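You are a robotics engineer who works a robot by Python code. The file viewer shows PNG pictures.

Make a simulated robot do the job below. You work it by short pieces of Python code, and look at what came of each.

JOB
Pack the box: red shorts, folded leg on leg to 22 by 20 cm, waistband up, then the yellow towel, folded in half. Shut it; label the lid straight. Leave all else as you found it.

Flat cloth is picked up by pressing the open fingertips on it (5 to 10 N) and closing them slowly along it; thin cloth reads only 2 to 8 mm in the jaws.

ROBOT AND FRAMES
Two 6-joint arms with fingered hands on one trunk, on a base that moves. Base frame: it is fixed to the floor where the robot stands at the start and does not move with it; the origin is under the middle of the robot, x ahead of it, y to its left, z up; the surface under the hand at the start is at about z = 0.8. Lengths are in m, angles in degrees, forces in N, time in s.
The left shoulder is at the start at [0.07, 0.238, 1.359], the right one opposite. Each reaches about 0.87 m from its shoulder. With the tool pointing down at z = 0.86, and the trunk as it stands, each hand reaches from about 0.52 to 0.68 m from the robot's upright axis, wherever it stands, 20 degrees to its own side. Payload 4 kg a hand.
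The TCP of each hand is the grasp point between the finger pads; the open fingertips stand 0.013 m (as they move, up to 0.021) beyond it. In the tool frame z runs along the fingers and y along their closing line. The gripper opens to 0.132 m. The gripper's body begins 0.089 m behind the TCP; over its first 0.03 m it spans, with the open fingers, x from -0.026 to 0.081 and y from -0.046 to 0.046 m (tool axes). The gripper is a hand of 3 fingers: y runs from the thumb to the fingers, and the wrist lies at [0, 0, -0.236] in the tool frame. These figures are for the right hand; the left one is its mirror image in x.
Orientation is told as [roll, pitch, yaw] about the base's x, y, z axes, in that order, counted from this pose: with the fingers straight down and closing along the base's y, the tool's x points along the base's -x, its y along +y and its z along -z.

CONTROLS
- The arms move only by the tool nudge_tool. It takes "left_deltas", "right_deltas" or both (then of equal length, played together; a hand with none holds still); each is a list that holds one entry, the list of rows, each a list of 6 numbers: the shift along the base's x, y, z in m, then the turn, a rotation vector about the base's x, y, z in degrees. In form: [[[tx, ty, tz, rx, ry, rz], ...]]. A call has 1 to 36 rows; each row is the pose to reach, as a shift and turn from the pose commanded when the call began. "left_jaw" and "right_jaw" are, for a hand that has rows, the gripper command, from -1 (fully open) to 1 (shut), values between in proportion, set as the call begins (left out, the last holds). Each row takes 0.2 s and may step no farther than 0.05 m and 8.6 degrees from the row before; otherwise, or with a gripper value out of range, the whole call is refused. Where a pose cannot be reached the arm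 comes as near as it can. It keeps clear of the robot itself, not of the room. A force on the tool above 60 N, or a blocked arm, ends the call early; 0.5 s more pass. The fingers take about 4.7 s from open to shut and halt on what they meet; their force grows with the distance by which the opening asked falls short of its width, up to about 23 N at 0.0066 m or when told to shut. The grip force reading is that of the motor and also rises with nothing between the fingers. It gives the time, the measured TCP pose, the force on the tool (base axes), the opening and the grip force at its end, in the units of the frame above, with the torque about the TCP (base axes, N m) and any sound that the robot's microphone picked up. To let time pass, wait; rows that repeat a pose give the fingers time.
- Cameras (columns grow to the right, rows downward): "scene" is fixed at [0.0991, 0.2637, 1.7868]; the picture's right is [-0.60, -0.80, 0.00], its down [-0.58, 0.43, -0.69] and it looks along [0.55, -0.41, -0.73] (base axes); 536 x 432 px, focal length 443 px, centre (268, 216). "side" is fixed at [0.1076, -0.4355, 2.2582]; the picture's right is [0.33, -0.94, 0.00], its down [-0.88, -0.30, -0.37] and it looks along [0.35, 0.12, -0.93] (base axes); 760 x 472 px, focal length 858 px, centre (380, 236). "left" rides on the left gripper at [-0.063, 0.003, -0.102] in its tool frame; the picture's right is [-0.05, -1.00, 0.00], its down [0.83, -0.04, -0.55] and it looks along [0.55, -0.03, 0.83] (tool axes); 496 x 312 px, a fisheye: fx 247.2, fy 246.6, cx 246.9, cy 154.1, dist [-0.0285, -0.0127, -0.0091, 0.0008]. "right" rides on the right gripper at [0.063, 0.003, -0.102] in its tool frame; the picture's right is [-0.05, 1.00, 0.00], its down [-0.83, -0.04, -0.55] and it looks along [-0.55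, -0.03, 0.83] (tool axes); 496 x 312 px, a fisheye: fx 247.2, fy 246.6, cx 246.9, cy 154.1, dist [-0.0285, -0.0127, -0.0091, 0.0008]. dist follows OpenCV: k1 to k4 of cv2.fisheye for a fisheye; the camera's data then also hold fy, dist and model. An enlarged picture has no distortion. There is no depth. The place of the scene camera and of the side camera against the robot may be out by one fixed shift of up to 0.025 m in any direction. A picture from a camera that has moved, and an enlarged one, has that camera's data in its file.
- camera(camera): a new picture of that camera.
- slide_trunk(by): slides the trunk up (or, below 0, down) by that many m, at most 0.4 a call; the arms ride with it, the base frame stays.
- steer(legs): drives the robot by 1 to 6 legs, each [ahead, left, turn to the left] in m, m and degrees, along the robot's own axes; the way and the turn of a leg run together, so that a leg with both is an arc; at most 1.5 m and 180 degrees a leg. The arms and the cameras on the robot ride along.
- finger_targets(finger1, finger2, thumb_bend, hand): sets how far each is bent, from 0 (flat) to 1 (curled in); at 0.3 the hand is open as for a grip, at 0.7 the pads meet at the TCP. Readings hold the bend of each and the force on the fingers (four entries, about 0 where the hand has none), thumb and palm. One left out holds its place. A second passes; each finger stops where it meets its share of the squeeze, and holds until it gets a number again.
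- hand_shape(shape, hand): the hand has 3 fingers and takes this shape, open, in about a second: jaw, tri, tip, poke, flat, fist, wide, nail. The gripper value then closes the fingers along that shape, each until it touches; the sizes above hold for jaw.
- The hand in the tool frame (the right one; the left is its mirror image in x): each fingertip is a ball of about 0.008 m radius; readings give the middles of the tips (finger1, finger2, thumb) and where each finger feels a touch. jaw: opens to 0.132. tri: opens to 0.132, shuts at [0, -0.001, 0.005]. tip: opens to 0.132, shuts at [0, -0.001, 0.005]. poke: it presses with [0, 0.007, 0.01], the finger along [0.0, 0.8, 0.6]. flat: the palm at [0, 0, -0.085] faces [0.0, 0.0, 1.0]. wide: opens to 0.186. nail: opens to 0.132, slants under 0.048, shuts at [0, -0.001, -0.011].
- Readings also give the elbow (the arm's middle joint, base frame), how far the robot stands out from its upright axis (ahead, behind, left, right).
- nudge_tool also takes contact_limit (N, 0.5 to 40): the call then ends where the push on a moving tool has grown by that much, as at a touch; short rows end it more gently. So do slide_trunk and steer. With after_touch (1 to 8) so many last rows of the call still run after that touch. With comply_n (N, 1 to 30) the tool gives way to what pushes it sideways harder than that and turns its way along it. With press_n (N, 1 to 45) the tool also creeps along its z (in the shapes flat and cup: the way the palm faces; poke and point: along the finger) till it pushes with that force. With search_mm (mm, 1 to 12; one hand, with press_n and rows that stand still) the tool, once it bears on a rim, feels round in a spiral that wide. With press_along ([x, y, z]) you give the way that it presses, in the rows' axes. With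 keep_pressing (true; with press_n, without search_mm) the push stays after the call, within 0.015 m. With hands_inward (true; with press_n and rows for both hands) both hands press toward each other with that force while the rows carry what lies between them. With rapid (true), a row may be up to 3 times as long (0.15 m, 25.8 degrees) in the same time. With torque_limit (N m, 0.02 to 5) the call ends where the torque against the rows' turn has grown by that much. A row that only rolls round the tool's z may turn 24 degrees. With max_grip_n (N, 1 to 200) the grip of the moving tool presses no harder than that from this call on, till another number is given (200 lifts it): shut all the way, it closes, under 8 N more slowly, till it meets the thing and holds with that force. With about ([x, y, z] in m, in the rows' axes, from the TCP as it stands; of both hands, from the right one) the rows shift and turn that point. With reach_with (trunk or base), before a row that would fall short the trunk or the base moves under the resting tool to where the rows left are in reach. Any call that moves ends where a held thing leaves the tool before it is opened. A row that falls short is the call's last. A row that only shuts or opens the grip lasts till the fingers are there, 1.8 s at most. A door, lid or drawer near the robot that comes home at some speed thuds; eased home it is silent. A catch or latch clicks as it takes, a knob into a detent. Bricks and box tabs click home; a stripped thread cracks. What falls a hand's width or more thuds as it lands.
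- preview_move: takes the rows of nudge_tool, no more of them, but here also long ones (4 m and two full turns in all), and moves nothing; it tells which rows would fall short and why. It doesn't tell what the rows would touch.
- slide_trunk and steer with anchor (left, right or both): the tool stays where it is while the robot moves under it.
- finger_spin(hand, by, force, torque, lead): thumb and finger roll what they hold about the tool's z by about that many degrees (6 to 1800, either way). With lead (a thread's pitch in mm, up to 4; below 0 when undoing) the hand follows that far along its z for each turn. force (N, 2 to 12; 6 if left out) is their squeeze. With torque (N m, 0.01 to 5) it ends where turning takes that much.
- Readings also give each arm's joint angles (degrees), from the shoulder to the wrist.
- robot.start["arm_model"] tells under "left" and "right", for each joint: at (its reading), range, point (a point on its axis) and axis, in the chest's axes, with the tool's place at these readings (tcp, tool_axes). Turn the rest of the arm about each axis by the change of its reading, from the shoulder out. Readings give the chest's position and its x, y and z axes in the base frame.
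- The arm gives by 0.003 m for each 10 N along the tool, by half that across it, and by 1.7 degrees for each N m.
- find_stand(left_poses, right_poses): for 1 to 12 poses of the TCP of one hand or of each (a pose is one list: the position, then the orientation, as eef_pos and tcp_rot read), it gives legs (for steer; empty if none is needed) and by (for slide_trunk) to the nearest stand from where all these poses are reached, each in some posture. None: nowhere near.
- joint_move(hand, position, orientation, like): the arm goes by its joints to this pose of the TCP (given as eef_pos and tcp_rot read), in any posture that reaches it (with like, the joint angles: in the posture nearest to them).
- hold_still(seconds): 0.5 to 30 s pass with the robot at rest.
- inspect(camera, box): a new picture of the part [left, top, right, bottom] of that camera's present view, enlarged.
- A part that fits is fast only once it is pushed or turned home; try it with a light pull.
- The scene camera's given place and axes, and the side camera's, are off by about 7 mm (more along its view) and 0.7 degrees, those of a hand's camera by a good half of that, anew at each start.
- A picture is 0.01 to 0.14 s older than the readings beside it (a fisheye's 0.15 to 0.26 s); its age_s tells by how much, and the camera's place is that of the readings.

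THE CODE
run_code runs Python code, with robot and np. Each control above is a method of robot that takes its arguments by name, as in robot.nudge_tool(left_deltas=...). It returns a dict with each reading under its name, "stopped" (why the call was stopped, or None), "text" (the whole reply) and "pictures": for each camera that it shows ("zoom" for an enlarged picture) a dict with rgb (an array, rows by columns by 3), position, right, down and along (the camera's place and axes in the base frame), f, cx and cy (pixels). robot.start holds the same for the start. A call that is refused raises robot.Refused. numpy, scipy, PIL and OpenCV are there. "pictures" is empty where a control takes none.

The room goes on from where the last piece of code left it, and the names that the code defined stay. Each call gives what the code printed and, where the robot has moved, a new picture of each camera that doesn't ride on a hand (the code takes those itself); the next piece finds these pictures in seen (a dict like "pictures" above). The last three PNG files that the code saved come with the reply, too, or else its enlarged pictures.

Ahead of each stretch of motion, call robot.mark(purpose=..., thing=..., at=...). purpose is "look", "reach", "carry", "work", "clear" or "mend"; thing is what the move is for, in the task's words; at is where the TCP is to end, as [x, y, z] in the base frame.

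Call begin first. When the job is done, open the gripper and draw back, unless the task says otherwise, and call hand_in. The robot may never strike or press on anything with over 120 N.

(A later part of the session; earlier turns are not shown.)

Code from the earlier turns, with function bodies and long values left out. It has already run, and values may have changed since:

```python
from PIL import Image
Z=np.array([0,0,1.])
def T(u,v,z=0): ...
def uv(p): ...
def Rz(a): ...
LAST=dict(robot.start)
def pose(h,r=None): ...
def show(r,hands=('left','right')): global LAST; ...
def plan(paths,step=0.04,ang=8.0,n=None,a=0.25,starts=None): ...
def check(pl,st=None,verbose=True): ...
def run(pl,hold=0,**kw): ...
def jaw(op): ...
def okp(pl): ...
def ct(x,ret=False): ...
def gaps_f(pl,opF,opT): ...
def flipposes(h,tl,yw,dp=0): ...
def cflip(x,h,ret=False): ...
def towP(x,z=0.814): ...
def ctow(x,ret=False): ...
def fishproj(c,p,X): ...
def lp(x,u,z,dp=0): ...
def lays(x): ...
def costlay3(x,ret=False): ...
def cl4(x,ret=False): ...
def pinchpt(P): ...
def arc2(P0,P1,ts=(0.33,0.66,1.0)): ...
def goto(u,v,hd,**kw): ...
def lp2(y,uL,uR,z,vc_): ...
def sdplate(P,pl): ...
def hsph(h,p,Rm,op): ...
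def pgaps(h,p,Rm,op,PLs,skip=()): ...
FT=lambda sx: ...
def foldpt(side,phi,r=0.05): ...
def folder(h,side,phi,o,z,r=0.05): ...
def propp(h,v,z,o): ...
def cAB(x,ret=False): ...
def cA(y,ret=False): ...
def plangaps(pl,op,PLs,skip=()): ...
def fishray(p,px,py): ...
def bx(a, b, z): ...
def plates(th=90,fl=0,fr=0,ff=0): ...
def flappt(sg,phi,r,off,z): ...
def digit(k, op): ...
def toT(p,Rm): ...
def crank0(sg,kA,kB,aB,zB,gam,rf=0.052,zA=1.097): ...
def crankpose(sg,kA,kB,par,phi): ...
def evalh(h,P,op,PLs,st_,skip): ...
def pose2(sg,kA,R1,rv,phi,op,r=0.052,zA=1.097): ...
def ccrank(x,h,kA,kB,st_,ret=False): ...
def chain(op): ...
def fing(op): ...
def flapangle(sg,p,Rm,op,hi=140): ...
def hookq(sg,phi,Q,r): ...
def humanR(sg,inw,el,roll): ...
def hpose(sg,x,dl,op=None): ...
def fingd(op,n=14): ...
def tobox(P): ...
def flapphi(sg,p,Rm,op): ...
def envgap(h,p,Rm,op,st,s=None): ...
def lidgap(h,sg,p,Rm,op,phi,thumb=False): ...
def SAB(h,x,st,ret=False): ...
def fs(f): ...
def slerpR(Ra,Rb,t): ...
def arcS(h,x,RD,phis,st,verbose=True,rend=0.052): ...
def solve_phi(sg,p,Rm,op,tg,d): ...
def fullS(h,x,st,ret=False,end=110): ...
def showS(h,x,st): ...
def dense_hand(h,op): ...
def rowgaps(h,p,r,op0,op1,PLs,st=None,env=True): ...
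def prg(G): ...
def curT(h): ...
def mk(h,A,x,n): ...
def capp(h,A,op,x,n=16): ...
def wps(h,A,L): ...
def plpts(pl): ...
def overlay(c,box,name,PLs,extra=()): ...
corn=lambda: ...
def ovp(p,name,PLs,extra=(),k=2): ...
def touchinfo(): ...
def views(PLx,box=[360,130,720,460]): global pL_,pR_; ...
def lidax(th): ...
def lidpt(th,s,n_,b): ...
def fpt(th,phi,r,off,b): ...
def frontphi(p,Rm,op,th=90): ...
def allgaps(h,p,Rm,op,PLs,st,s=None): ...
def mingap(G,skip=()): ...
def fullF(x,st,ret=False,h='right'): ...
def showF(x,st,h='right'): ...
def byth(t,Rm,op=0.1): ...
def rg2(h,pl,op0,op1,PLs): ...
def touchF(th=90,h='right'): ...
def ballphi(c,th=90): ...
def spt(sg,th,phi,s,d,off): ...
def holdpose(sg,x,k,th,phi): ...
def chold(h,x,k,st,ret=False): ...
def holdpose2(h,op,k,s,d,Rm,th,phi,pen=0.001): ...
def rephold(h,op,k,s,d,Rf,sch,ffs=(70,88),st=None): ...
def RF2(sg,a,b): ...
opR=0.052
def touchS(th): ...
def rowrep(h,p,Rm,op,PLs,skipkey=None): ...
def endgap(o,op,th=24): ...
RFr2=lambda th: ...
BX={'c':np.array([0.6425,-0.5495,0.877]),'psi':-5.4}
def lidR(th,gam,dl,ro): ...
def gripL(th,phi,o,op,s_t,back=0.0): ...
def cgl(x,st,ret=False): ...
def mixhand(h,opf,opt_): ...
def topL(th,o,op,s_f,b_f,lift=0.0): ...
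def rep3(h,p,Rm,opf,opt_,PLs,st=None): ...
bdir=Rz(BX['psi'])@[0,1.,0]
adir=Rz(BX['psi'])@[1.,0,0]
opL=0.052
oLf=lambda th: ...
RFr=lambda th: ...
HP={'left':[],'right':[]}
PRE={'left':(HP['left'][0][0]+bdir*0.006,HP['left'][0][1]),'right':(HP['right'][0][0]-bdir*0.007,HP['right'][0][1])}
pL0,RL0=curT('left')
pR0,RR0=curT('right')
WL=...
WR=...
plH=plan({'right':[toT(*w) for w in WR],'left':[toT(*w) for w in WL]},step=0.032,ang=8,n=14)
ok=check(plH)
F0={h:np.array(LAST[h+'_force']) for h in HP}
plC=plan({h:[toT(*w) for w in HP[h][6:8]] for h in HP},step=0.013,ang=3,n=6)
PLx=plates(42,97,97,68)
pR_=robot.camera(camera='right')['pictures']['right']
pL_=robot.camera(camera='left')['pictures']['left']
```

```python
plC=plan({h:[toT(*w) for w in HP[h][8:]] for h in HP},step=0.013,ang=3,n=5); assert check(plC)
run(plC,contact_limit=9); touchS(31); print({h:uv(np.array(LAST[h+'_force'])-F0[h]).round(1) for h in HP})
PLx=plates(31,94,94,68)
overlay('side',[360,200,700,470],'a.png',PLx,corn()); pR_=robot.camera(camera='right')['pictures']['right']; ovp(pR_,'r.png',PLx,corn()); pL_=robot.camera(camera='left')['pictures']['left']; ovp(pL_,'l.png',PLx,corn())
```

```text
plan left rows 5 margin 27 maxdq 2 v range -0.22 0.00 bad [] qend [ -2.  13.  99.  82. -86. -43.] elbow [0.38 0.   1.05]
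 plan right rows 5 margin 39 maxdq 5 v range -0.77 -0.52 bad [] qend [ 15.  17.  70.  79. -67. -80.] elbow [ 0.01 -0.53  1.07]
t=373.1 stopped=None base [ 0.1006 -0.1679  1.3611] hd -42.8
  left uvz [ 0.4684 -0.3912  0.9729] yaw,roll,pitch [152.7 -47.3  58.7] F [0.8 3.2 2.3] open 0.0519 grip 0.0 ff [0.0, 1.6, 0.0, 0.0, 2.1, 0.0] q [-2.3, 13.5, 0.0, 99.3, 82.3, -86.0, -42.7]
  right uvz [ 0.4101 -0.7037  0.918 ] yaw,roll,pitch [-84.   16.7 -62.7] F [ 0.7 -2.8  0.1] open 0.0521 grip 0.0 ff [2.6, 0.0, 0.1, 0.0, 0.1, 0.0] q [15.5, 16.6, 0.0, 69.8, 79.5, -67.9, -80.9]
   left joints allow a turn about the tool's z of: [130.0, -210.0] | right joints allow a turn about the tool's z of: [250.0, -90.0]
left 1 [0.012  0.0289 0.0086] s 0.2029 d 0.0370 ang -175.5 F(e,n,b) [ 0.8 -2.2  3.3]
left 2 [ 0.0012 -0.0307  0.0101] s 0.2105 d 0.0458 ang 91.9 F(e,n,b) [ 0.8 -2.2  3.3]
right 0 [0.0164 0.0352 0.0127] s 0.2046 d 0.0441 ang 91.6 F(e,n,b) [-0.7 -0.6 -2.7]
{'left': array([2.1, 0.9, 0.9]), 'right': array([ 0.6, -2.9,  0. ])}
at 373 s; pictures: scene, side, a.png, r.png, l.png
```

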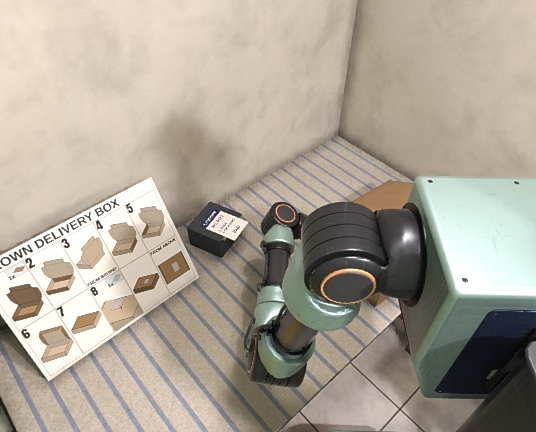

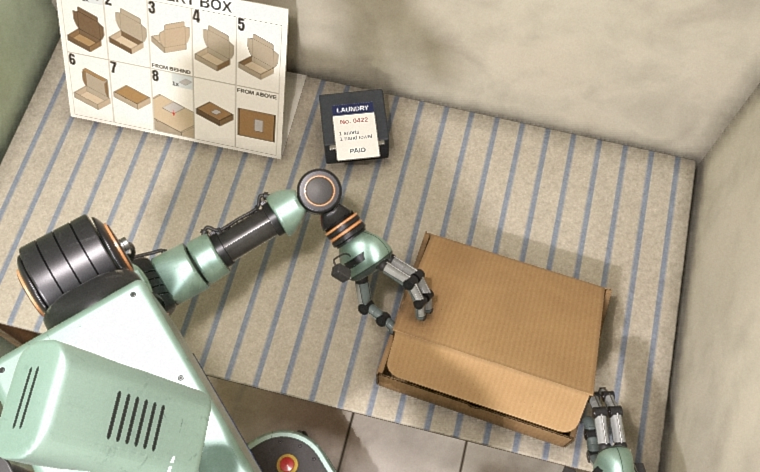

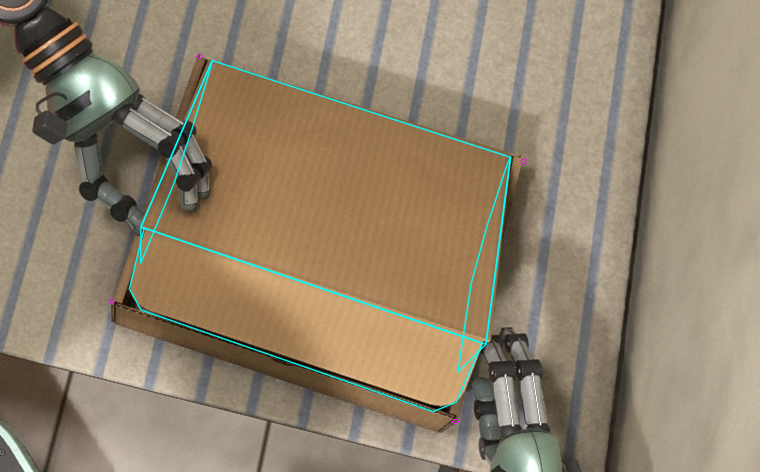

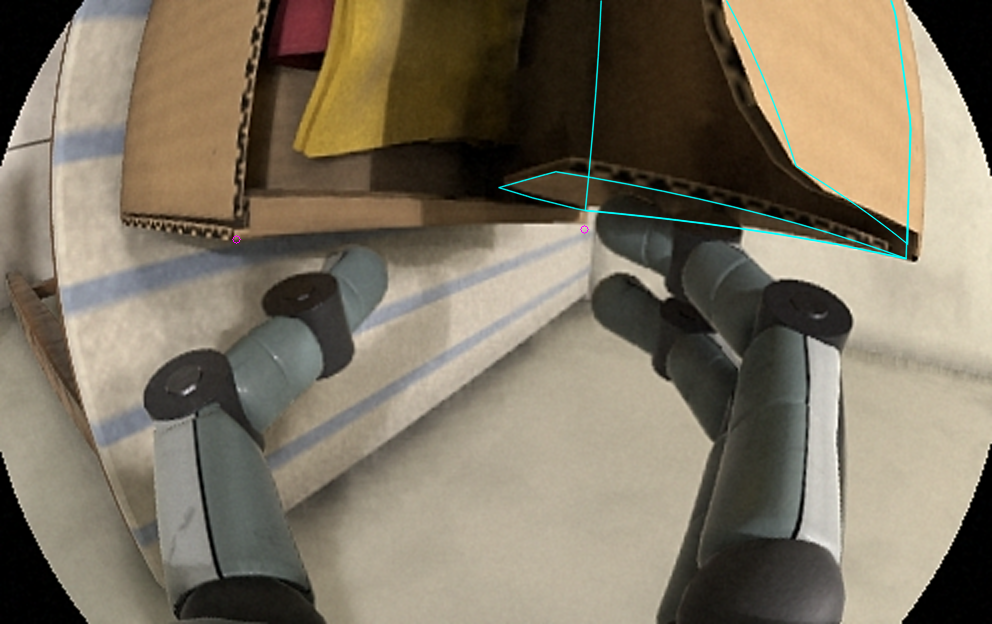

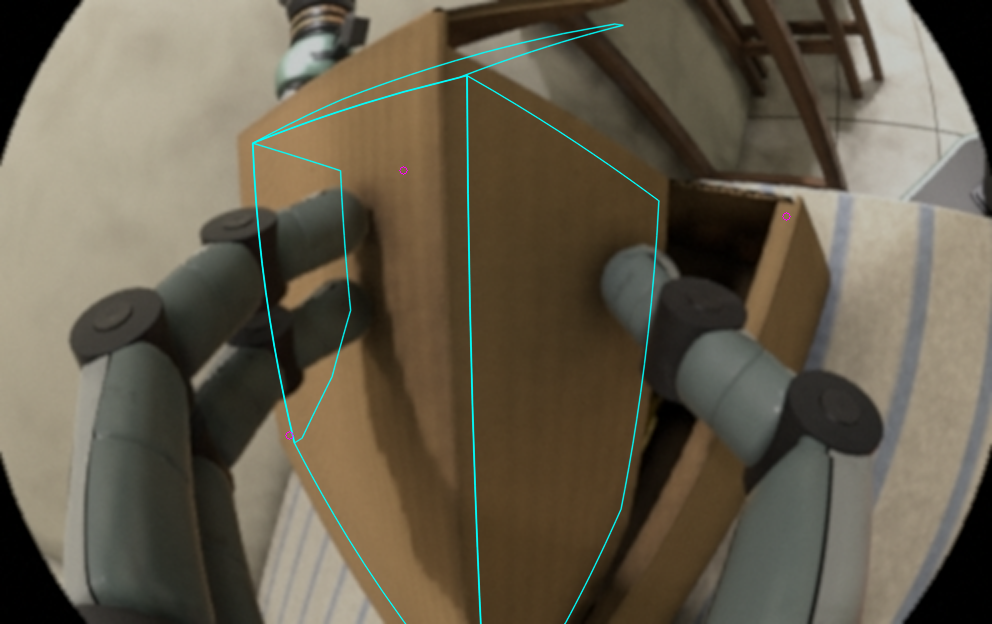

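```python
opT=0.066; RT_=humanR(-1,28,33,90); opt_L=0.108
def tuckR(th,ph,r=0.048,off=0.0085,b=0.0): return fpt(th,ph,r,off,b)-RT_@digit(2,opT),RT_
oE=(52,-22,3); pL0,RL0=curT('left'); e,n,vv=lidax(31)
print([np.round([(pL0+RL0@np.array(t)-BX['c'])@a_ for a_ in(e,n,vv)],4) for t in LAST['left_fingertips']])
WL=[topL(31,(42,-18,3),opL,0.165,0.113,0.001),topL(31,oE,opL,0.105,0.113,0.001),topL(29.5,oE,opL,0.09,0.113,0.0),topL(22,oE,opL,0.09,0.113,-0.001)]
for th,w in zip((31,31,29.5,22),WL): print('L',th,rep3('left',*w,opL,opt_L,plates(th,90,90,68)))
for th in(13.5,0): print('L',th,rep3('left',*topL(th,oE,opL,0.09,0.113,-0.001),opL,opt_L,plates(th,90,90,95)))
for th,ph,off in((22,68,0.02),(22,80,0.0085),(22,105,0.0085),(13.5,103,0.0085)): print('R',th,ph,rep3('right',*tuckR(th,ph,off=off),opT,opT,plates(th,90,90,ph)))
```

```text
[array([ 0.2255, -0.0123,  0.1203]), array([ 0.2024, -0.0085,  0.1155]), array([0.2099, 0.046 , 0.1576])]
L 31 [ 0.503 -0.394  0.957] sc 20 {'lid': 0} [  8.  14.  86.  81. -95. -44.]
L 31 [ 0.558 -0.395  0.931] sc 10 {'lid': 1} [  26.   13.   58.   73. -105.  -53.]
L 29.5 [ 0.569 -0.396  0.92 ] sc 11 {'lid': -1} [  28.   13.   53.   71. -104.  -57.]
L 22 [ 0.564 -0.396  0.907] sc 14 {'lid': -1} [  23.   12.   62.   67. -101.  -57.]
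L 13.5 [ 0.56  -0.396  0.893] sc 18 {'lid': -1} [ 19.  12.  71.  62. -97. -59.]
L 0 [ 0.559 -0.396  0.87 ] sc 25 {'lid': -1} [ 12.  10.  80.  52. -90. -64.]
R 22 68 [ 0.373 -0.515  0.99 ] sc 24 {'fF': 10} [ -9.   4. 119.  53. -80. -59.]
R 22 80 [ 0.388 -0.516  0.975] sc 19 {'fF': -2} [ -8.   1. 115.  51. -80. -62.]
R 22 105 [ 0.406 -0.518  0.964] sc 13 {'fF': -2} [ -5.  -2. 111.  49. -79. -64.]
R 13.5 103 [ 0.399 -0.518  0.926] sc 15 {'fF': -2, 'front': 3} [ -7.  -1. 106.  51. -75. -69.]
at 373 s; pictures: none, as the robot has not moved
```

```python
pR0,RR0=curT('right'); PRE_T=tuckR(22,68,off=0.018)
WR=[(pR0-bdir*0.011-adir*0.003,RR0),(np.array([0.352,-0.708,0.93]),humanR(-1,20,27,89)),(np.array([0.322,-0.65,0.955]),humanR(-1,23,30,90)),(np.array([0.338,-0.56,0.985]),humanR(-1,27,32,90)),PRE_T]
plT=plan({'right':[toT(*w) for w in WR],'left':[toT(*w) for w in WL]},step=0.028,ang=6,n=16); ok=check(plT)
def lidth(p,Rm,op):
    t=[]
    for k in(0,1):
        B=tobox(p+Rm@digit(k,op))[0]; x,y=-B[0],B[2]-BX['c'][2]; t.append(np.degrees(np.arctan2(y,x)-np.arcsin(0.0085/np.hypot(x,y))))
    return min(t)
for i in range(len(plT['left'][0])):
    pl_,Rl_=uv(plT['left'][0][i]),Rz(-5)@plT['left'][1][i].as_matrix(); pr_,Rr_=uv(plT['right'][0][i]),Rz(-5)@plT['right'][1][i].as_matrix(); th=lidth(pl_,Rl_,opL)
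    print(i,'%.1f'%th,rep3('right',pr_,Rr_,opT,opT,plates(th,90,90,68)).split('[')[1:2],rep3('right',pr_,Rr_,opT,opT,plates(th,90,90,68)).split(']')[1].split('[')[0],'| L',rep3('left',pl_,Rl_,opL,opt_L,plates(th,90,90,68)).split(']')[1].split('[')[0])
```

```text
plan right rows 17 margin 24 maxdq 7 v range -0.78 -0.39 bad [] qend [ -9.   3. 119.  53. -80. -59.] elbow [-0.04 -0.39  1.04]
 plan left rows 17 margin 10 maxdq 6 v range -0.28 0.00 bad [] qend [  23.   12.   62.   67. -101.  -57.] elbow [ 0.47 -0.09  1.09]
0 31.2 [" 0.409 -0.707  0.918] sc 8 {'fR': -1, 'rw': 10} "]  sc 8 {'fR': -1, 'rw': 10}  | L  sc 28 {'lid': -1, 'fL': 11} 
1 31.2 [" 0.406 -0.714  0.918] sc 4 {'fR': 6, 'rwall': 9} "]  sc 4 {'fR': 6, 'rwall': 9}  | L  sc 28 {'lid': -1, 'fL': 12} 
2 31.3 [" 0.398 -0.714  0.919] sc 6 {'fR': 6, 'rwall': 13} "]  sc 6 {'fR': 6, 'rwall': 13}  | L  sc 26 {'lid': -1, 'fL': 13} 
3 31.4 [" 0.377 -0.711  0.923] sc 10 {'fR': 6} "]  sc 10 {'fR': 6}  | L  sc 24 {'lid': -1, 'fL': 15} 
4 31.5 [" 0.353 -0.708  0.93 ] sc 14 {'fF': 13} "]  sc 14 {'fF': 13}  | L  sc 22 {'lid': -1} 
5 31.6 [" 0.338 -0.698  0.937] sc 18 {'fF': 4} "]  sc 18 {'fF': 4}  | L  sc 19 {'lid': -1} 
6 31.8 [" 0.327 -0.676  0.945] sc 28 {'fF': 0} "]  sc 28 {'fF': 0}  | L  sc 17 {'lid': -1} 
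7 32.1 [" 0.322 -0.653  0.954] sc 38 {'fF': 4} "]  sc 38 {'fF': 4}  | L  sc 15 {'lid': -1} 
8 32.4 [" 0.324 -0.632  0.962] sc 40 {'fF': 9} "]  sc 40 {'fF': 9}  | L  sc 13 {'lid': -1} 
9 32.5 [" 0.327 -0.611  0.971] sc 36 {'fF': 15} "]  sc 36 {'fF': 15}  | L  sc 12 {'lid': -1} 
10 32.1 [' 0.331 -0.588  0.978] sc 32 {} ']  sc 32 {}  | L  sc 10 {'lid': -1} 
11 31.5 [' 0.336 -0.567  0.984] sc 29 {} ']  sc 29 {}  | L  sc 10 {'lid': -1} 
12 29.1 [' 0.343 -0.548  0.987] sc 26 {} ']  sc 26 {}  | L  sc 11 {'lid': -1} 
13 26.1 [" 0.355 -0.533  0.988] sc 25 {'fF': 8} "]  sc 25 {'fF': 8}  | L  sc 12 {'lid': -1} 
14 23.8 [" 0.365 -0.523  0.989] sc 25 {'fF': 8} "]  sc 25 {'fF': 8}  | L  sc 13 {'lid': -1} 
15 22.2 [" 0.372 -0.517  0.989] sc 25 {'fF': 8} "]  sc 25 {'fF': 8}  | L  sc 14 {'lid': -1} 
16 21.7 [" 0.374 -0.515  0.989] sc 24 {'fF': 8} "]  sc 24 {'fF': 8}  | L  sc 14 {'lid': -1}
at 373 s; pictures: none, as the robot has not moved
```

```python
WR=[(pR0-bdir*0.009-adir*0.004,RR0),(np.array([0.342,-0.709,0.93]),humanR(-1,20,27,89)),(np.array([0.308,-0.655,0.955]),humanR(-1,23,30,90)),(np.array([0.335,-0.56,0.985]),humanR(-1,27,32,90)),PRE_T]
robot.mark(purpose='reach',thing='front flap, while the left hand holds the lid down',at=T(*PRE_T[0]).tolist())
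show(robot.finger_targets(thumb_bend=0.36,hand='left')); print(LAST['left_fingertips'])
plT=plan({'right':[toT(*w) for w in WR],'left':[toT(*w) for w in WL]},step=0.028,ang=6,n=16); assert check(plT)
run(plT,right_jaw=jaw(opT)); print(LAST['left_fingertips'],LAST['left_touch'])
PLx=plates(22,90,90,68)
overlay('side',[360,200,700,470],'a.png',PLx,corn()); pR_=robot.camera(camera='right')['pictures']['right']; ovp(pR_,'r.png',PLx,corn()); pL_=robot.camera(camera='left')['pictures']['left']; ovp(pL_,'l.png',PLx,corn())
```

```text
t=374.6 stopped=None base [ 0.1003 -0.168   1.3611] hd -42.8
  left uvz [ 0.468  -0.3917  0.973 ] yaw,roll,pitch [152.6 -47.4  58.9] F [-0.   2.1  2.4] open 0.0872 grip 0.9 ff [0.0, 1.2, 0.0, 0.0, 0.1, 0.0] q [-2.3, 13.4, 0.0, 99.3, 82.3, -85.9, -42.8]
  right uvz [ 0.4097 -0.7038  0.918 ] yaw,roll,pitch [-84.1  16.8 -62.7] F [ 0.2 -2.1  0.4] open 0.0521 grip 0.1 ff [2.1, 0.0, 0.0, 0.0, 0.1, 0.0] q [15.5, 16.7, 0.0, 69.9, 79.5, -67.9, -80.8]
[[-0.012, 0.0349, 0.005], [0.0118, 0.0333, 0.005], [-0.0002, -0.068, 0.0032]]
 plan right rows 17 margin 23 maxdq 7 v range -0.78 -0.39 bad [] qend [ -9.   3. 119.  53. -80. -59.] elbow [-0.04 -0.39  1.04]
 plan left rows 17 margin 10 maxdq 6 v range -0.28 -0.00 bad [] qend [  23.   12.   62.   67. -101.  -57.] elbow [ 0.47 -0.09  1.09]
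t=378.5 stopped=None base [ 0.1003 -0.1663  1.3611] hd -42.8
  right uvz [ 0.3745 -0.5133  0.9889] yaw,roll,pitch [-77.1  18.7 -54.8] F [-2.2  0.4 -1.3] open 0.0686 grip 0.1 ff [0.1, 0.0, 0.1, 0.1, 3.7, 0.1] q [-9.3, 2.9, 0.0, 118.9, 52.9, -80.5, -59.2]
  left uvz [ 0.5668 -0.3952  0.9099] yaw,roll,pitch [156.2 -31.4  51.6] F [3.8 3.  8.5] open 0.0878 grip 4.3 ff [0.8, 7.5, 0.1, 0.0, 0.0, 0.0] q [22.9, 13.0, 0.0, 63.0, 68.4, -100.6, -57.5]
   left joints allow a turn about the tool's z of: [110.0, -230.0] | right joints allow a turn about the tool's z of: [230.0, -110.0]
[[-0.012, 0.0349, 0.005], [0.0115, 0.0397, 0.005], [-0.0002, -0.068, 0.0032]] [[-0.0084, 0.033, 0.0136], [0.016, 0.041, 0.0145], None]
at 379 s; pictures: scene, side, a.png, r.png, l.png
```

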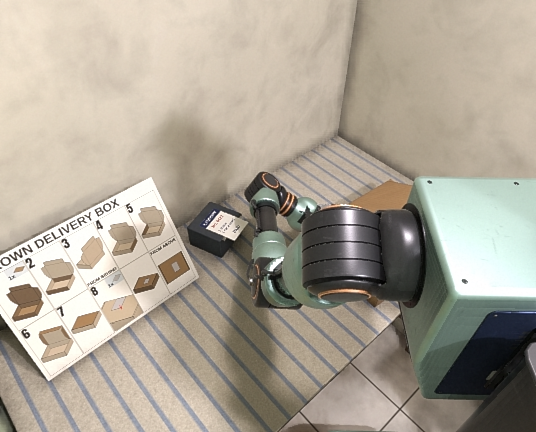

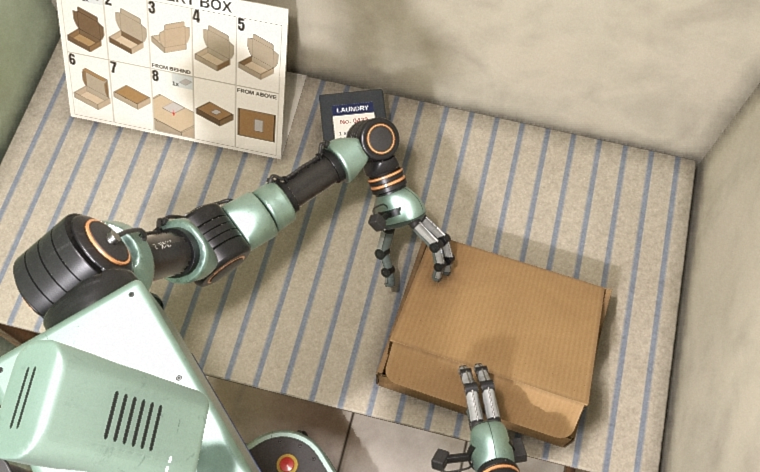

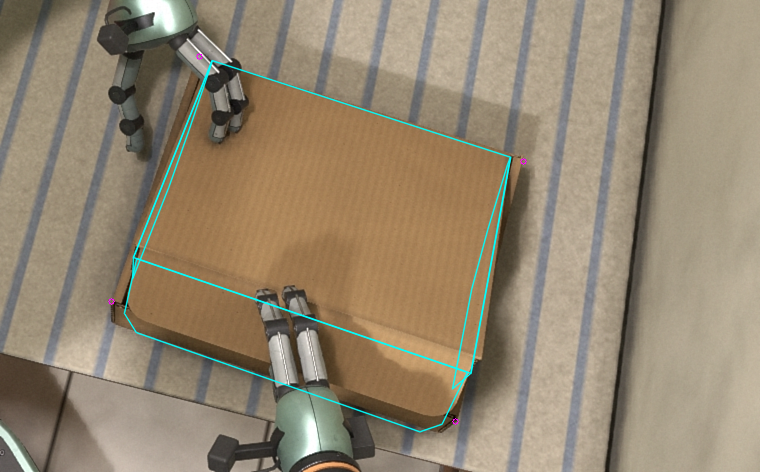

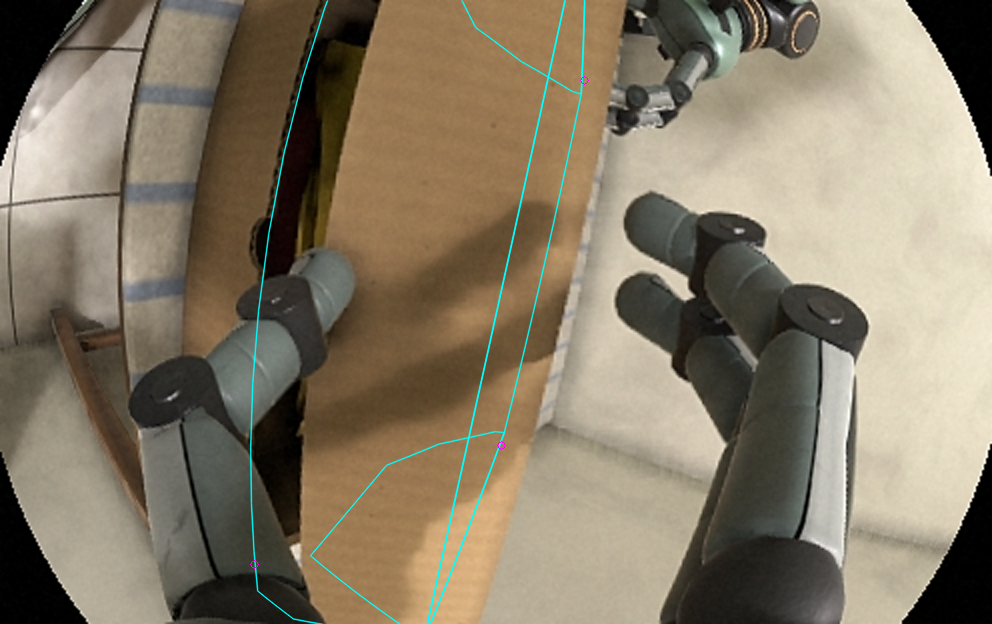

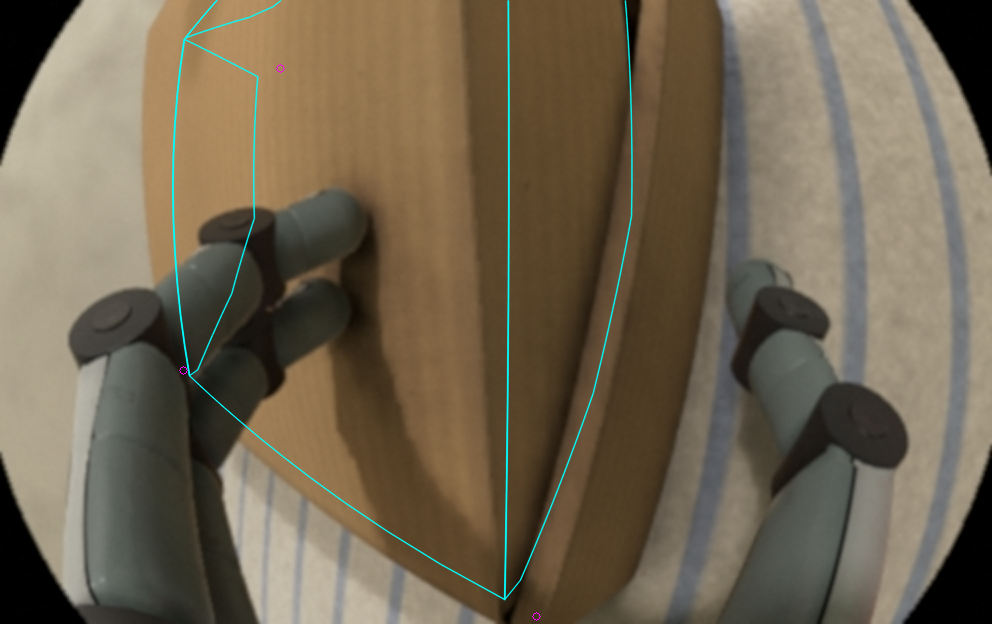

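```python
print(LAST['right_touch'],LAST['right_fingertips']); touchF(27)
p,Rm=curT('left')
for k in(0,1):
    B=tobox(p+Rm@np.array(LAST['left_fingertips'][k]))[0]; x,y=-B[0],B[2]-BX['c'][2]; print(k,B.round(4),np.degrees(np.arctan2(y,x)-np.arcsin(0.0085/np.hypot(x,y))))
p,Rm=curT('right'); c=p+Rm@np.array(LAST['right_fingertips'][2]); print(tobox(c),[ballphi(c,t) for t in(26,27,28)])
PLx=plates(27,90,90,75)
overlay('side',[360,260,640,470],'a.png',PLx,corn()); ovp(pR_,'r.png',PLx,corn())
z_=robot.inspect(camera='right',box=[80,70,240,230])['pictures']['zoom']; Image.fromarray(z_['rgb']).save('z.png')
```

```text
[None, None, [-0.0057, -0.0488, 0.0124]] [[0.0114, 0.041, 0.0051], [-0.0123, 0.041, 0.005], [0.0002, -0.0453, 0.0036]]
right 2 [-0.0057 -0.0488  0.0124] s 0.2803 n 0.0707 b -0.002 rho 0.0736 ang 74.0 F(e,n,b) [1.4 2.2 0.2] tau 0.053
0 [-0.0952  0.1201  0.9357] 27.26712888550936
1 [-0.0764  0.11    0.9248] 26.633060378251898
[[-0.2895  0.0007  0.949 ]] [(np.float64(70.79051724185122), np.float64(0.06917286252305936), np.float64(0.0007420661157616516)), (np.float64(72.92695692178744), np.float64(0.07329687199216374), np.float64(0.0007420661157616516)), (np.float64(74.88295640595835), np.float64(0.07749844034090582), np.float64(0.0007420661157616516))]
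at 379 s; pictures: a.png, r.png, z.png
```

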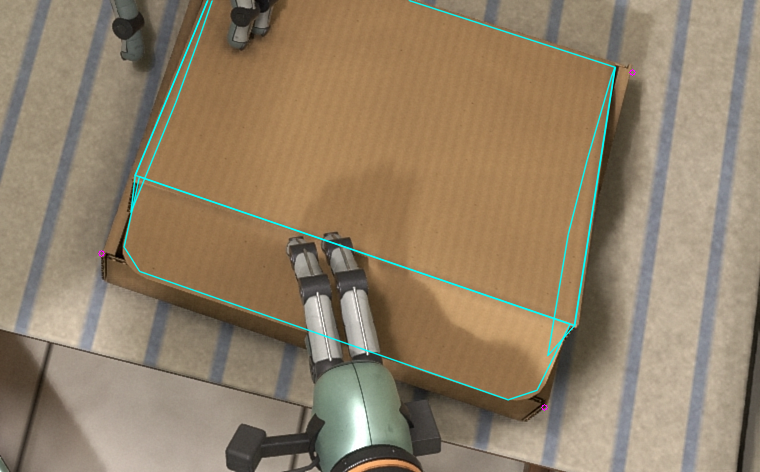

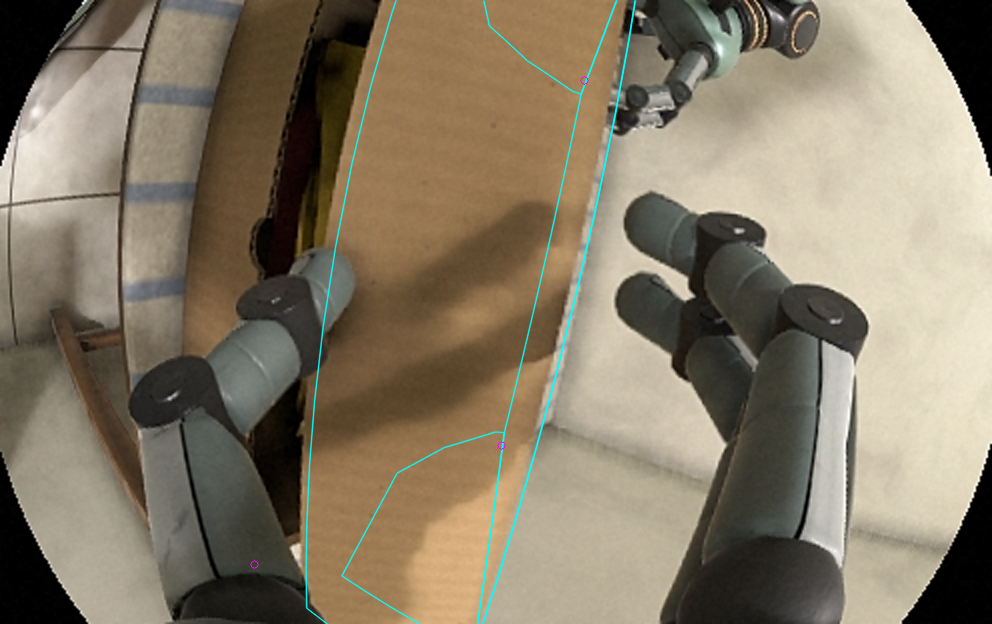

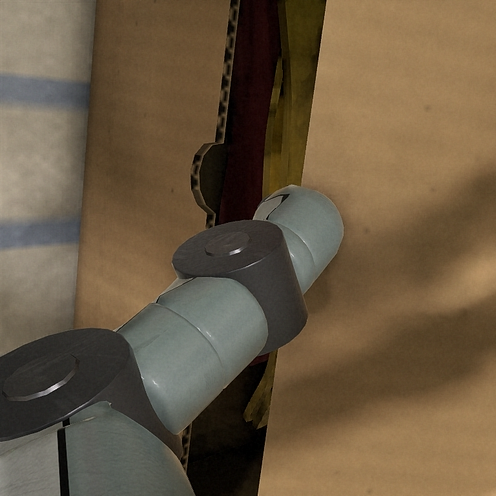

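```python
pR0,RR0=curT('right'); tgt=tuckR(22.5,68,off=0.02)
plT=plan({'right':[toT(pR0-adir*0.009,RT_),toT(tgt[0]-adir*0.005,RT_),toT(*tgt)],'left':[toT(*topL(22,oE,opL,0.09,0.113,-0.002))]},step=0.006,ang=3,n=5); assert check(plT)
robot.mark(purpose='mend',thing='front flap: free the thumb from its edge',at=T(*tgt[0]).tolist())
run(plT); print(LAST['left_fingertips'],LAST['left_touch'])
def thL():
    p,Rm=curT('left'); t=[]
    for k in(0,1):
        B=tobox(p+Rm@np.array(LAST['left_fingertips'][k]))[0]; x,y=-B[0],B[2]-BX['c'][2]; t.append(np.degrees(np.arctan2(y,x)-np.arcsin(0.0085/np.hypot(x,y))))
    return np.round(t,1)
print(thL()); PLx=plates(min(thL()),90,90,68)
overlay('side',[360,200,700,470],'a.png',PLx,corn()); pR_=robot.camera(camera='right')['pictures']['right']; ovp(pR_,'r.png',PLx,corn())
```

```text
plan right rows 5 margin 24 maxdq 1 v range -0.59 -0.39 bad [] qend [ -9.   4. 119.  54. -81. -58.] elbow [-0.04 -0.39  1.04]
 plan left rows 5 margin 14 maxdq 1 v range -0.28 -0.09 bad [] qend [  23.   12.   62.   67. -101.  -58.] elbow [ 0.47 -0.09  1.09]
t=380.0 stopped=None base [ 0.0998 -0.1656  1.3611] hd -42.8
  right uvz [ 0.3716 -0.5149  0.992 ] yaw,roll,pitch [-77.2  18.8 -54.7] F [-4.2  0.9 -3. ] open 0.068 grip 0.0 ff [0.1, 0.1, 0.1, 0.1, 5.7, 0.0] q [-9.1, 3.9, 0.0, 119.4, 53.5, -80.7, -58.2]
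  left uvz [ 0.5648 -0.3956  0.9093] yaw,roll,pitch [156.3 -31.4  51.5] F [ 5.7  4.9 13. ] open 0.0891 grip 6.5 ff [3.8, 9.2, 0.0, 0.0, 0.0, 0.1] q [22.7, 12.8, 0.0, 63.2, 68.1, -100.6, -57.2]
   left joints allow a turn about the tool's z of: [110.0, -230.0] | right joints allow a turn about the tool's z of: [230.0, -110.0]
[[-0.0118, 0.0367, 0.0048], [0.0125, 0.042, 0.0052], [-0.0002, -0.068, 0.0032]] [[-0.0072, 0.0354, 0.0137], [0.0166, 0.042, 0.0141], None]
[27.2 26.4]
at 380 s; pictures: scene, side, a.png, r.png
```

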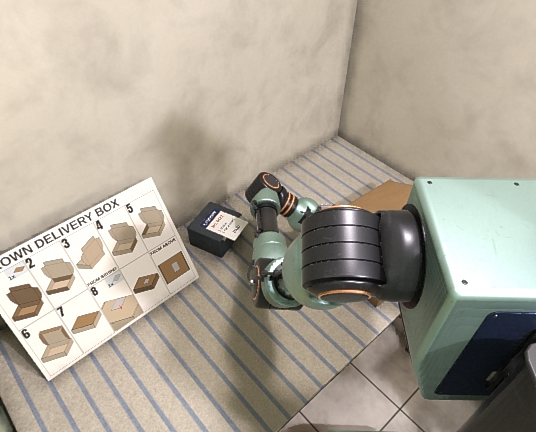

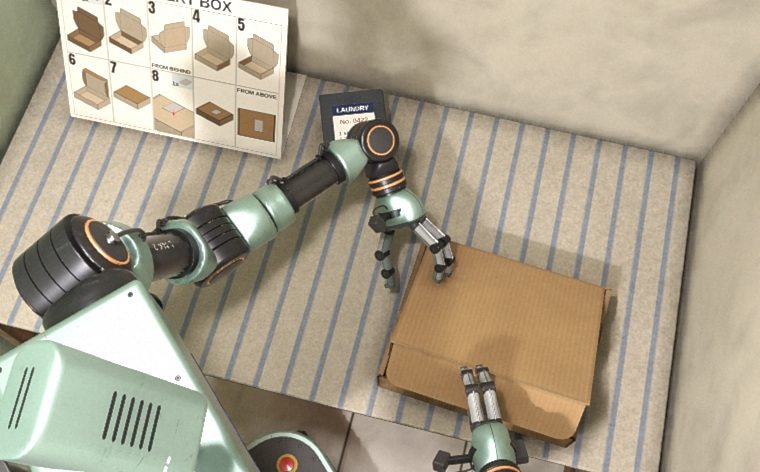

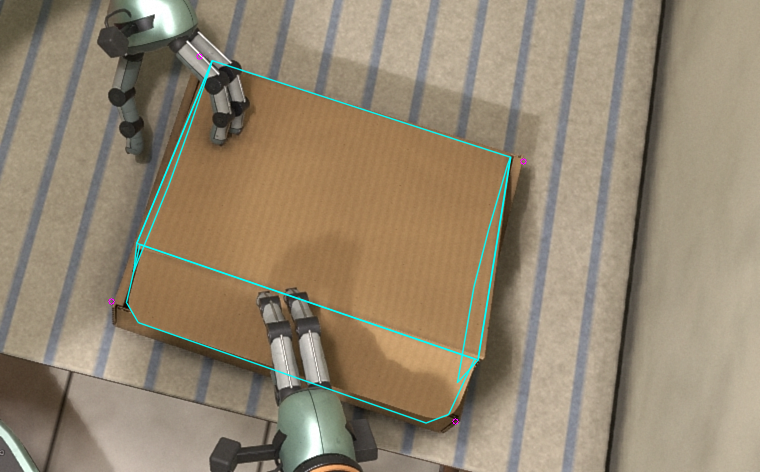

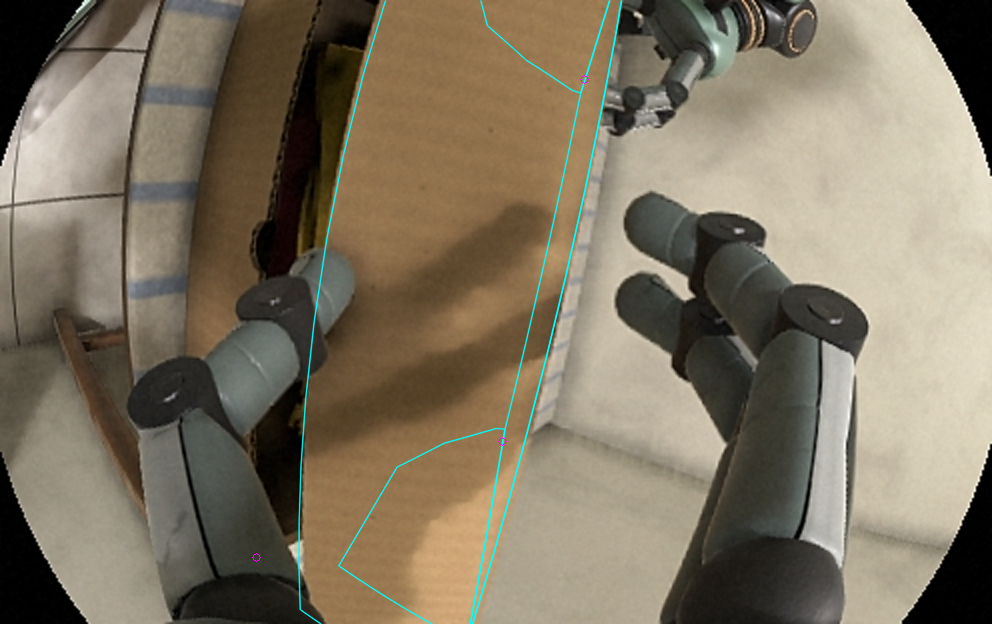

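```python
pR0,RR0=curT('right'); tgt=tuckR(26,68,r=0.046,off=0.02); pL1,RL1=topL(26.5,oE,opL,0.09,0.113,0.0); pLc,RLc=pose('left'); pRc,RRc=pose('right')
print(pR0.round(4),tgt[0].round(4))
Pr=[pR0-Z*0.002,pR0-Z*0.005,pR0-Z*0.006-adir*0.006,pR0-Z*0.004-adir*0.014,pR0+Z*0.004-adir*0.018,tgt[0]-adir*0.010-Z*0.006,tgt[0]-adir*0.003,tgt[0]]
rowsR=[[*(T(*p)-pRc),0,0,0] for p in Pr]; dL=T(*pL1)-pLc; rowsL=[[*(dL*min(1,(i+1)/2)),0,0,0] for i in range(len(Pr))]
show(robot.nudge_tool(left_deltas=[np.round(rowsL,5).tolist()],right_deltas=[np.round(rowsR,5).tolist()])); print(LAST['left_fingertips'],LAST['left_touch'],LAST['right_touch'])
print(thL()); PLx=plates(min(thL()),90,90,68)
overlay('side',[360,200,700,470],'a.png',PLx,corn()); pR_=robot.camera(camera='right')['pictures']['right']; ovp(pR_,'r.png',PLx,corn())
```

```text
[ 0.3716 -0.5149  0.992 ] [ 0.38   -0.5157  1.0116]
t=382.2 stopped=stopped in row 7 (left hand): the held thing left the tool; the commanded pose is now the measured one base [ 0.1005 -0.1672  1.3611] hd -42.8
  left uvz [ 0.5643 -0.3973  0.9118] yaw,roll,pitch [156.6 -30.8  51.5] F [0.8 0.6 3.7] open 0.0872 grip 1.3 ff [0.1, 2.8, 0.0, 0.0, 0.0, 0.0] q [23.0, 12.6, 0.0, 63.6, 67.7, -101.3, -56.5]
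  right uvz [ 0.3723 -0.5162  1.0071] yaw,roll,pitch [-77.2  18.8 -55. ] F [0.  0.3 0.5] open 0.0661 grip 0.0 ff [0.1, 0.0, 0.1, 0.0, 0.0, 0.1] q [-8.4, 4.2, 0.0, 121.5, 53.6, -81.9, -56.2]
   left joints allow a turn about the tool's z of: [110.0, -220.0] | right joints allow a turn about the tool's z of: [220.0, -110.0] | stopped in row 7 (left hand): the held thing left the tool; the commanded pose is now the measured one
[[-0.0112, 0.0337, 0.0055], [0.0113, 0.0394, 0.0056], [-0.0002, -0.068, 0.0032]] [None, [0.0164, 0.0393, 0.0137], None] [None, None, [-0.0051, -0.048, 0.0125]]
[26.8 26.4]
at 382 s; pictures: scene, side, a.png, r.png
```

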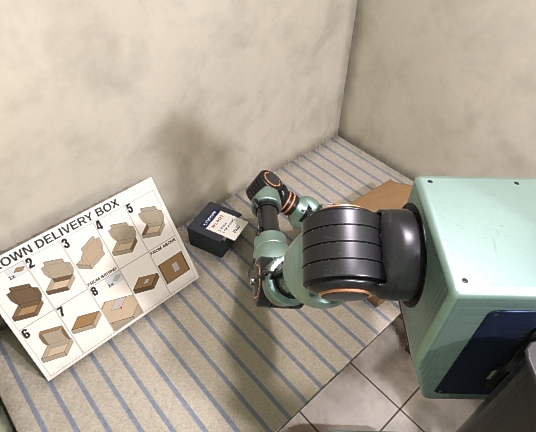

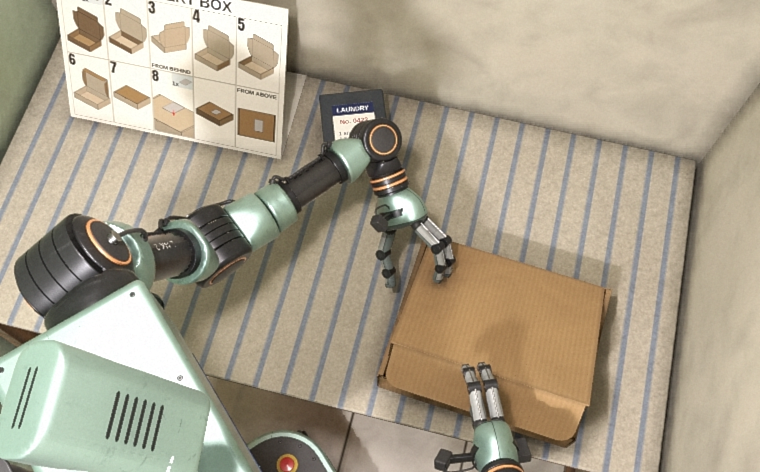

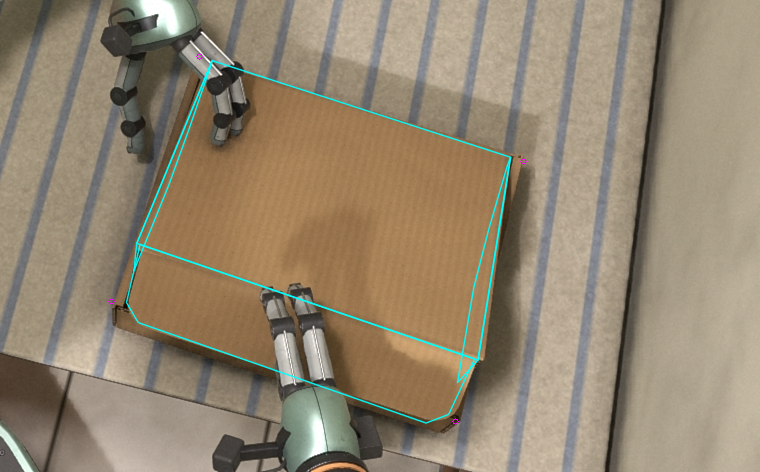

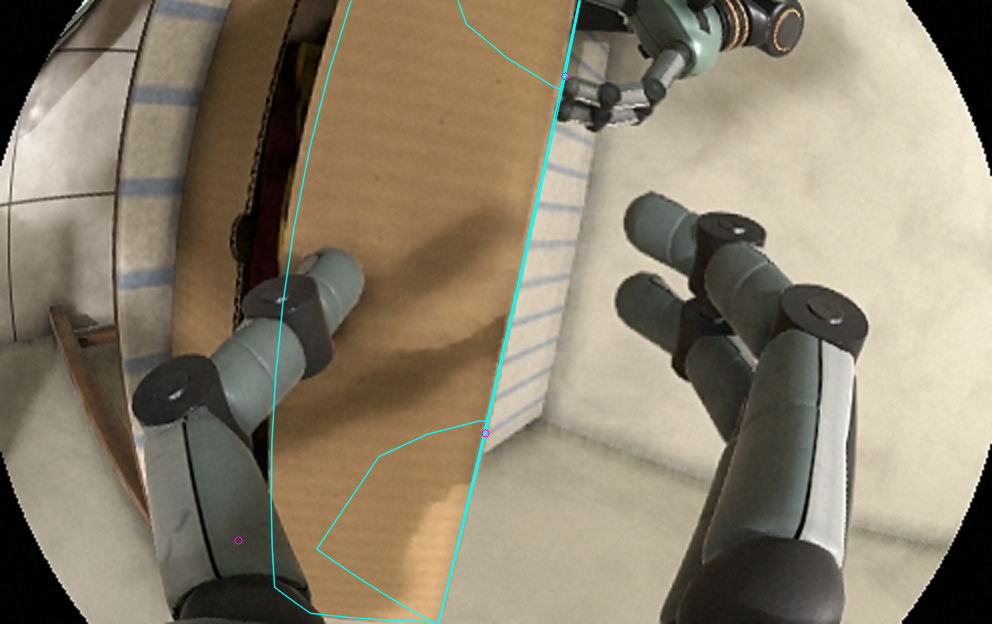

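```python
SQ=[(26.2,65,0.014,25),(25.5,78,0.0095,22),(24.3,92,0.0095,20.3),(22.5,105,0.0095,18.5)]
WR=[tuckR(th,ph,r=0.044,off=off) for th,ph,off,_ in SQ]; WL=[topL(t,oE,opL,0.09,0.113,0.0) for *_,t in SQ]
for (th,ph,*_),w in zip(SQ,WR): print(rep3('right',*w,opT,opT,plates(th,90,90,ph)))
plT=plan({'right':[toT(*w) for w in WR],'left':[toT(*w) for w in WL]},step=0.007,ang=3,n=8); assert check(plT)
robot.mark(purpose='work',thing='tuck the front flap inside the front wall',at=T(*tuckR(13.5,103,r=0.044)[0]).tolist())
run(plT,contact_limit=12); print(LAST['left_touch'],thL()); touchF(min(thL())); PLx=plates(min(thL()),90,90,104)
overlay('side',[360,200,700,470],'a.png',PLx,corn()); pR_=robot.camera(camera='right')['pictures']['right']; ovp(pR_,'r.png',PLx,corn())
```

```text
[ 0.385 -0.516  1.012] sc 20 {'fF': 4} [ -6.   2. 120.  51. -84. -56.]
[ 0.392 -0.517  0.996] sc 17 {'fF': -1} [ -6.   0. 117.  50. -83. -59.]
[ 0.399 -0.518  0.983] sc 15 {'fF': -1} [ -6.  -1. 115.  50. -81. -61.]
[ 0.406 -0.518  0.971] sc 13 {'fF': -1} [ -5.  -2. 112.  49. -80. -63.]
 plan right rows 14 margin 13 maxdq 1 v range -0.59 -0.38 bad [] qend [ -5.  -2. 112.  49. -80. -63.] elbow [-0.   -0.38  1.04]
 plan left rows 14 margin 13 maxdq 1 v range -0.28 -0.09 bad [] qend [  21.   12.   66.   65. -100.  -58.] elbow [ 0.46 -0.09  1.08]
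t=385.7 stopped=None base [ 0.0997 -0.1663  1.3611] hd -42.8
  right uvz [ 0.4045 -0.5176  0.9704] yaw,roll,pitch [-77.3  18.7 -54.7] F [-4.1  0.6  1.8] open 0.0663 grip 0.1 ff [0.1, 0.1, 0.0, 0.0, 4.0, 0.0] q [-5.4, -2.0, 0.0, 111.9, 48.9, -80.3, -62.9]
  left uvz [ 0.5621 -0.3954  0.9035] yaw,roll,pitch [155.9 -30.9  47.9] F [1.6 1.7 4.4] open 0.0872 grip 2.2 ff [0.1, 3.7, 0.0, 0.1, 0.0, 0.1] q [20.9, 12.3, 0.0, 66.8, 65.4, -99.6, -58.0]
   left joints allow a turn about the tool's z of: [110.0, -230.0] | right joints allow a turn about the tool's z of: [230.0, -100.0]
[None, [0.0159, 0.0382, 0.0137], None] [21.9 20.7]
right 2 [-0.0042 -0.0425  0.0109] s 0.2527 n 0.0400 b -0.001 rho 0.0407 ang 100.4 F(e,n,b) [ 4.5 -0.2  0.2] tau 0.177
at 386 s; pictures: scene, side, a.png, r.png
```

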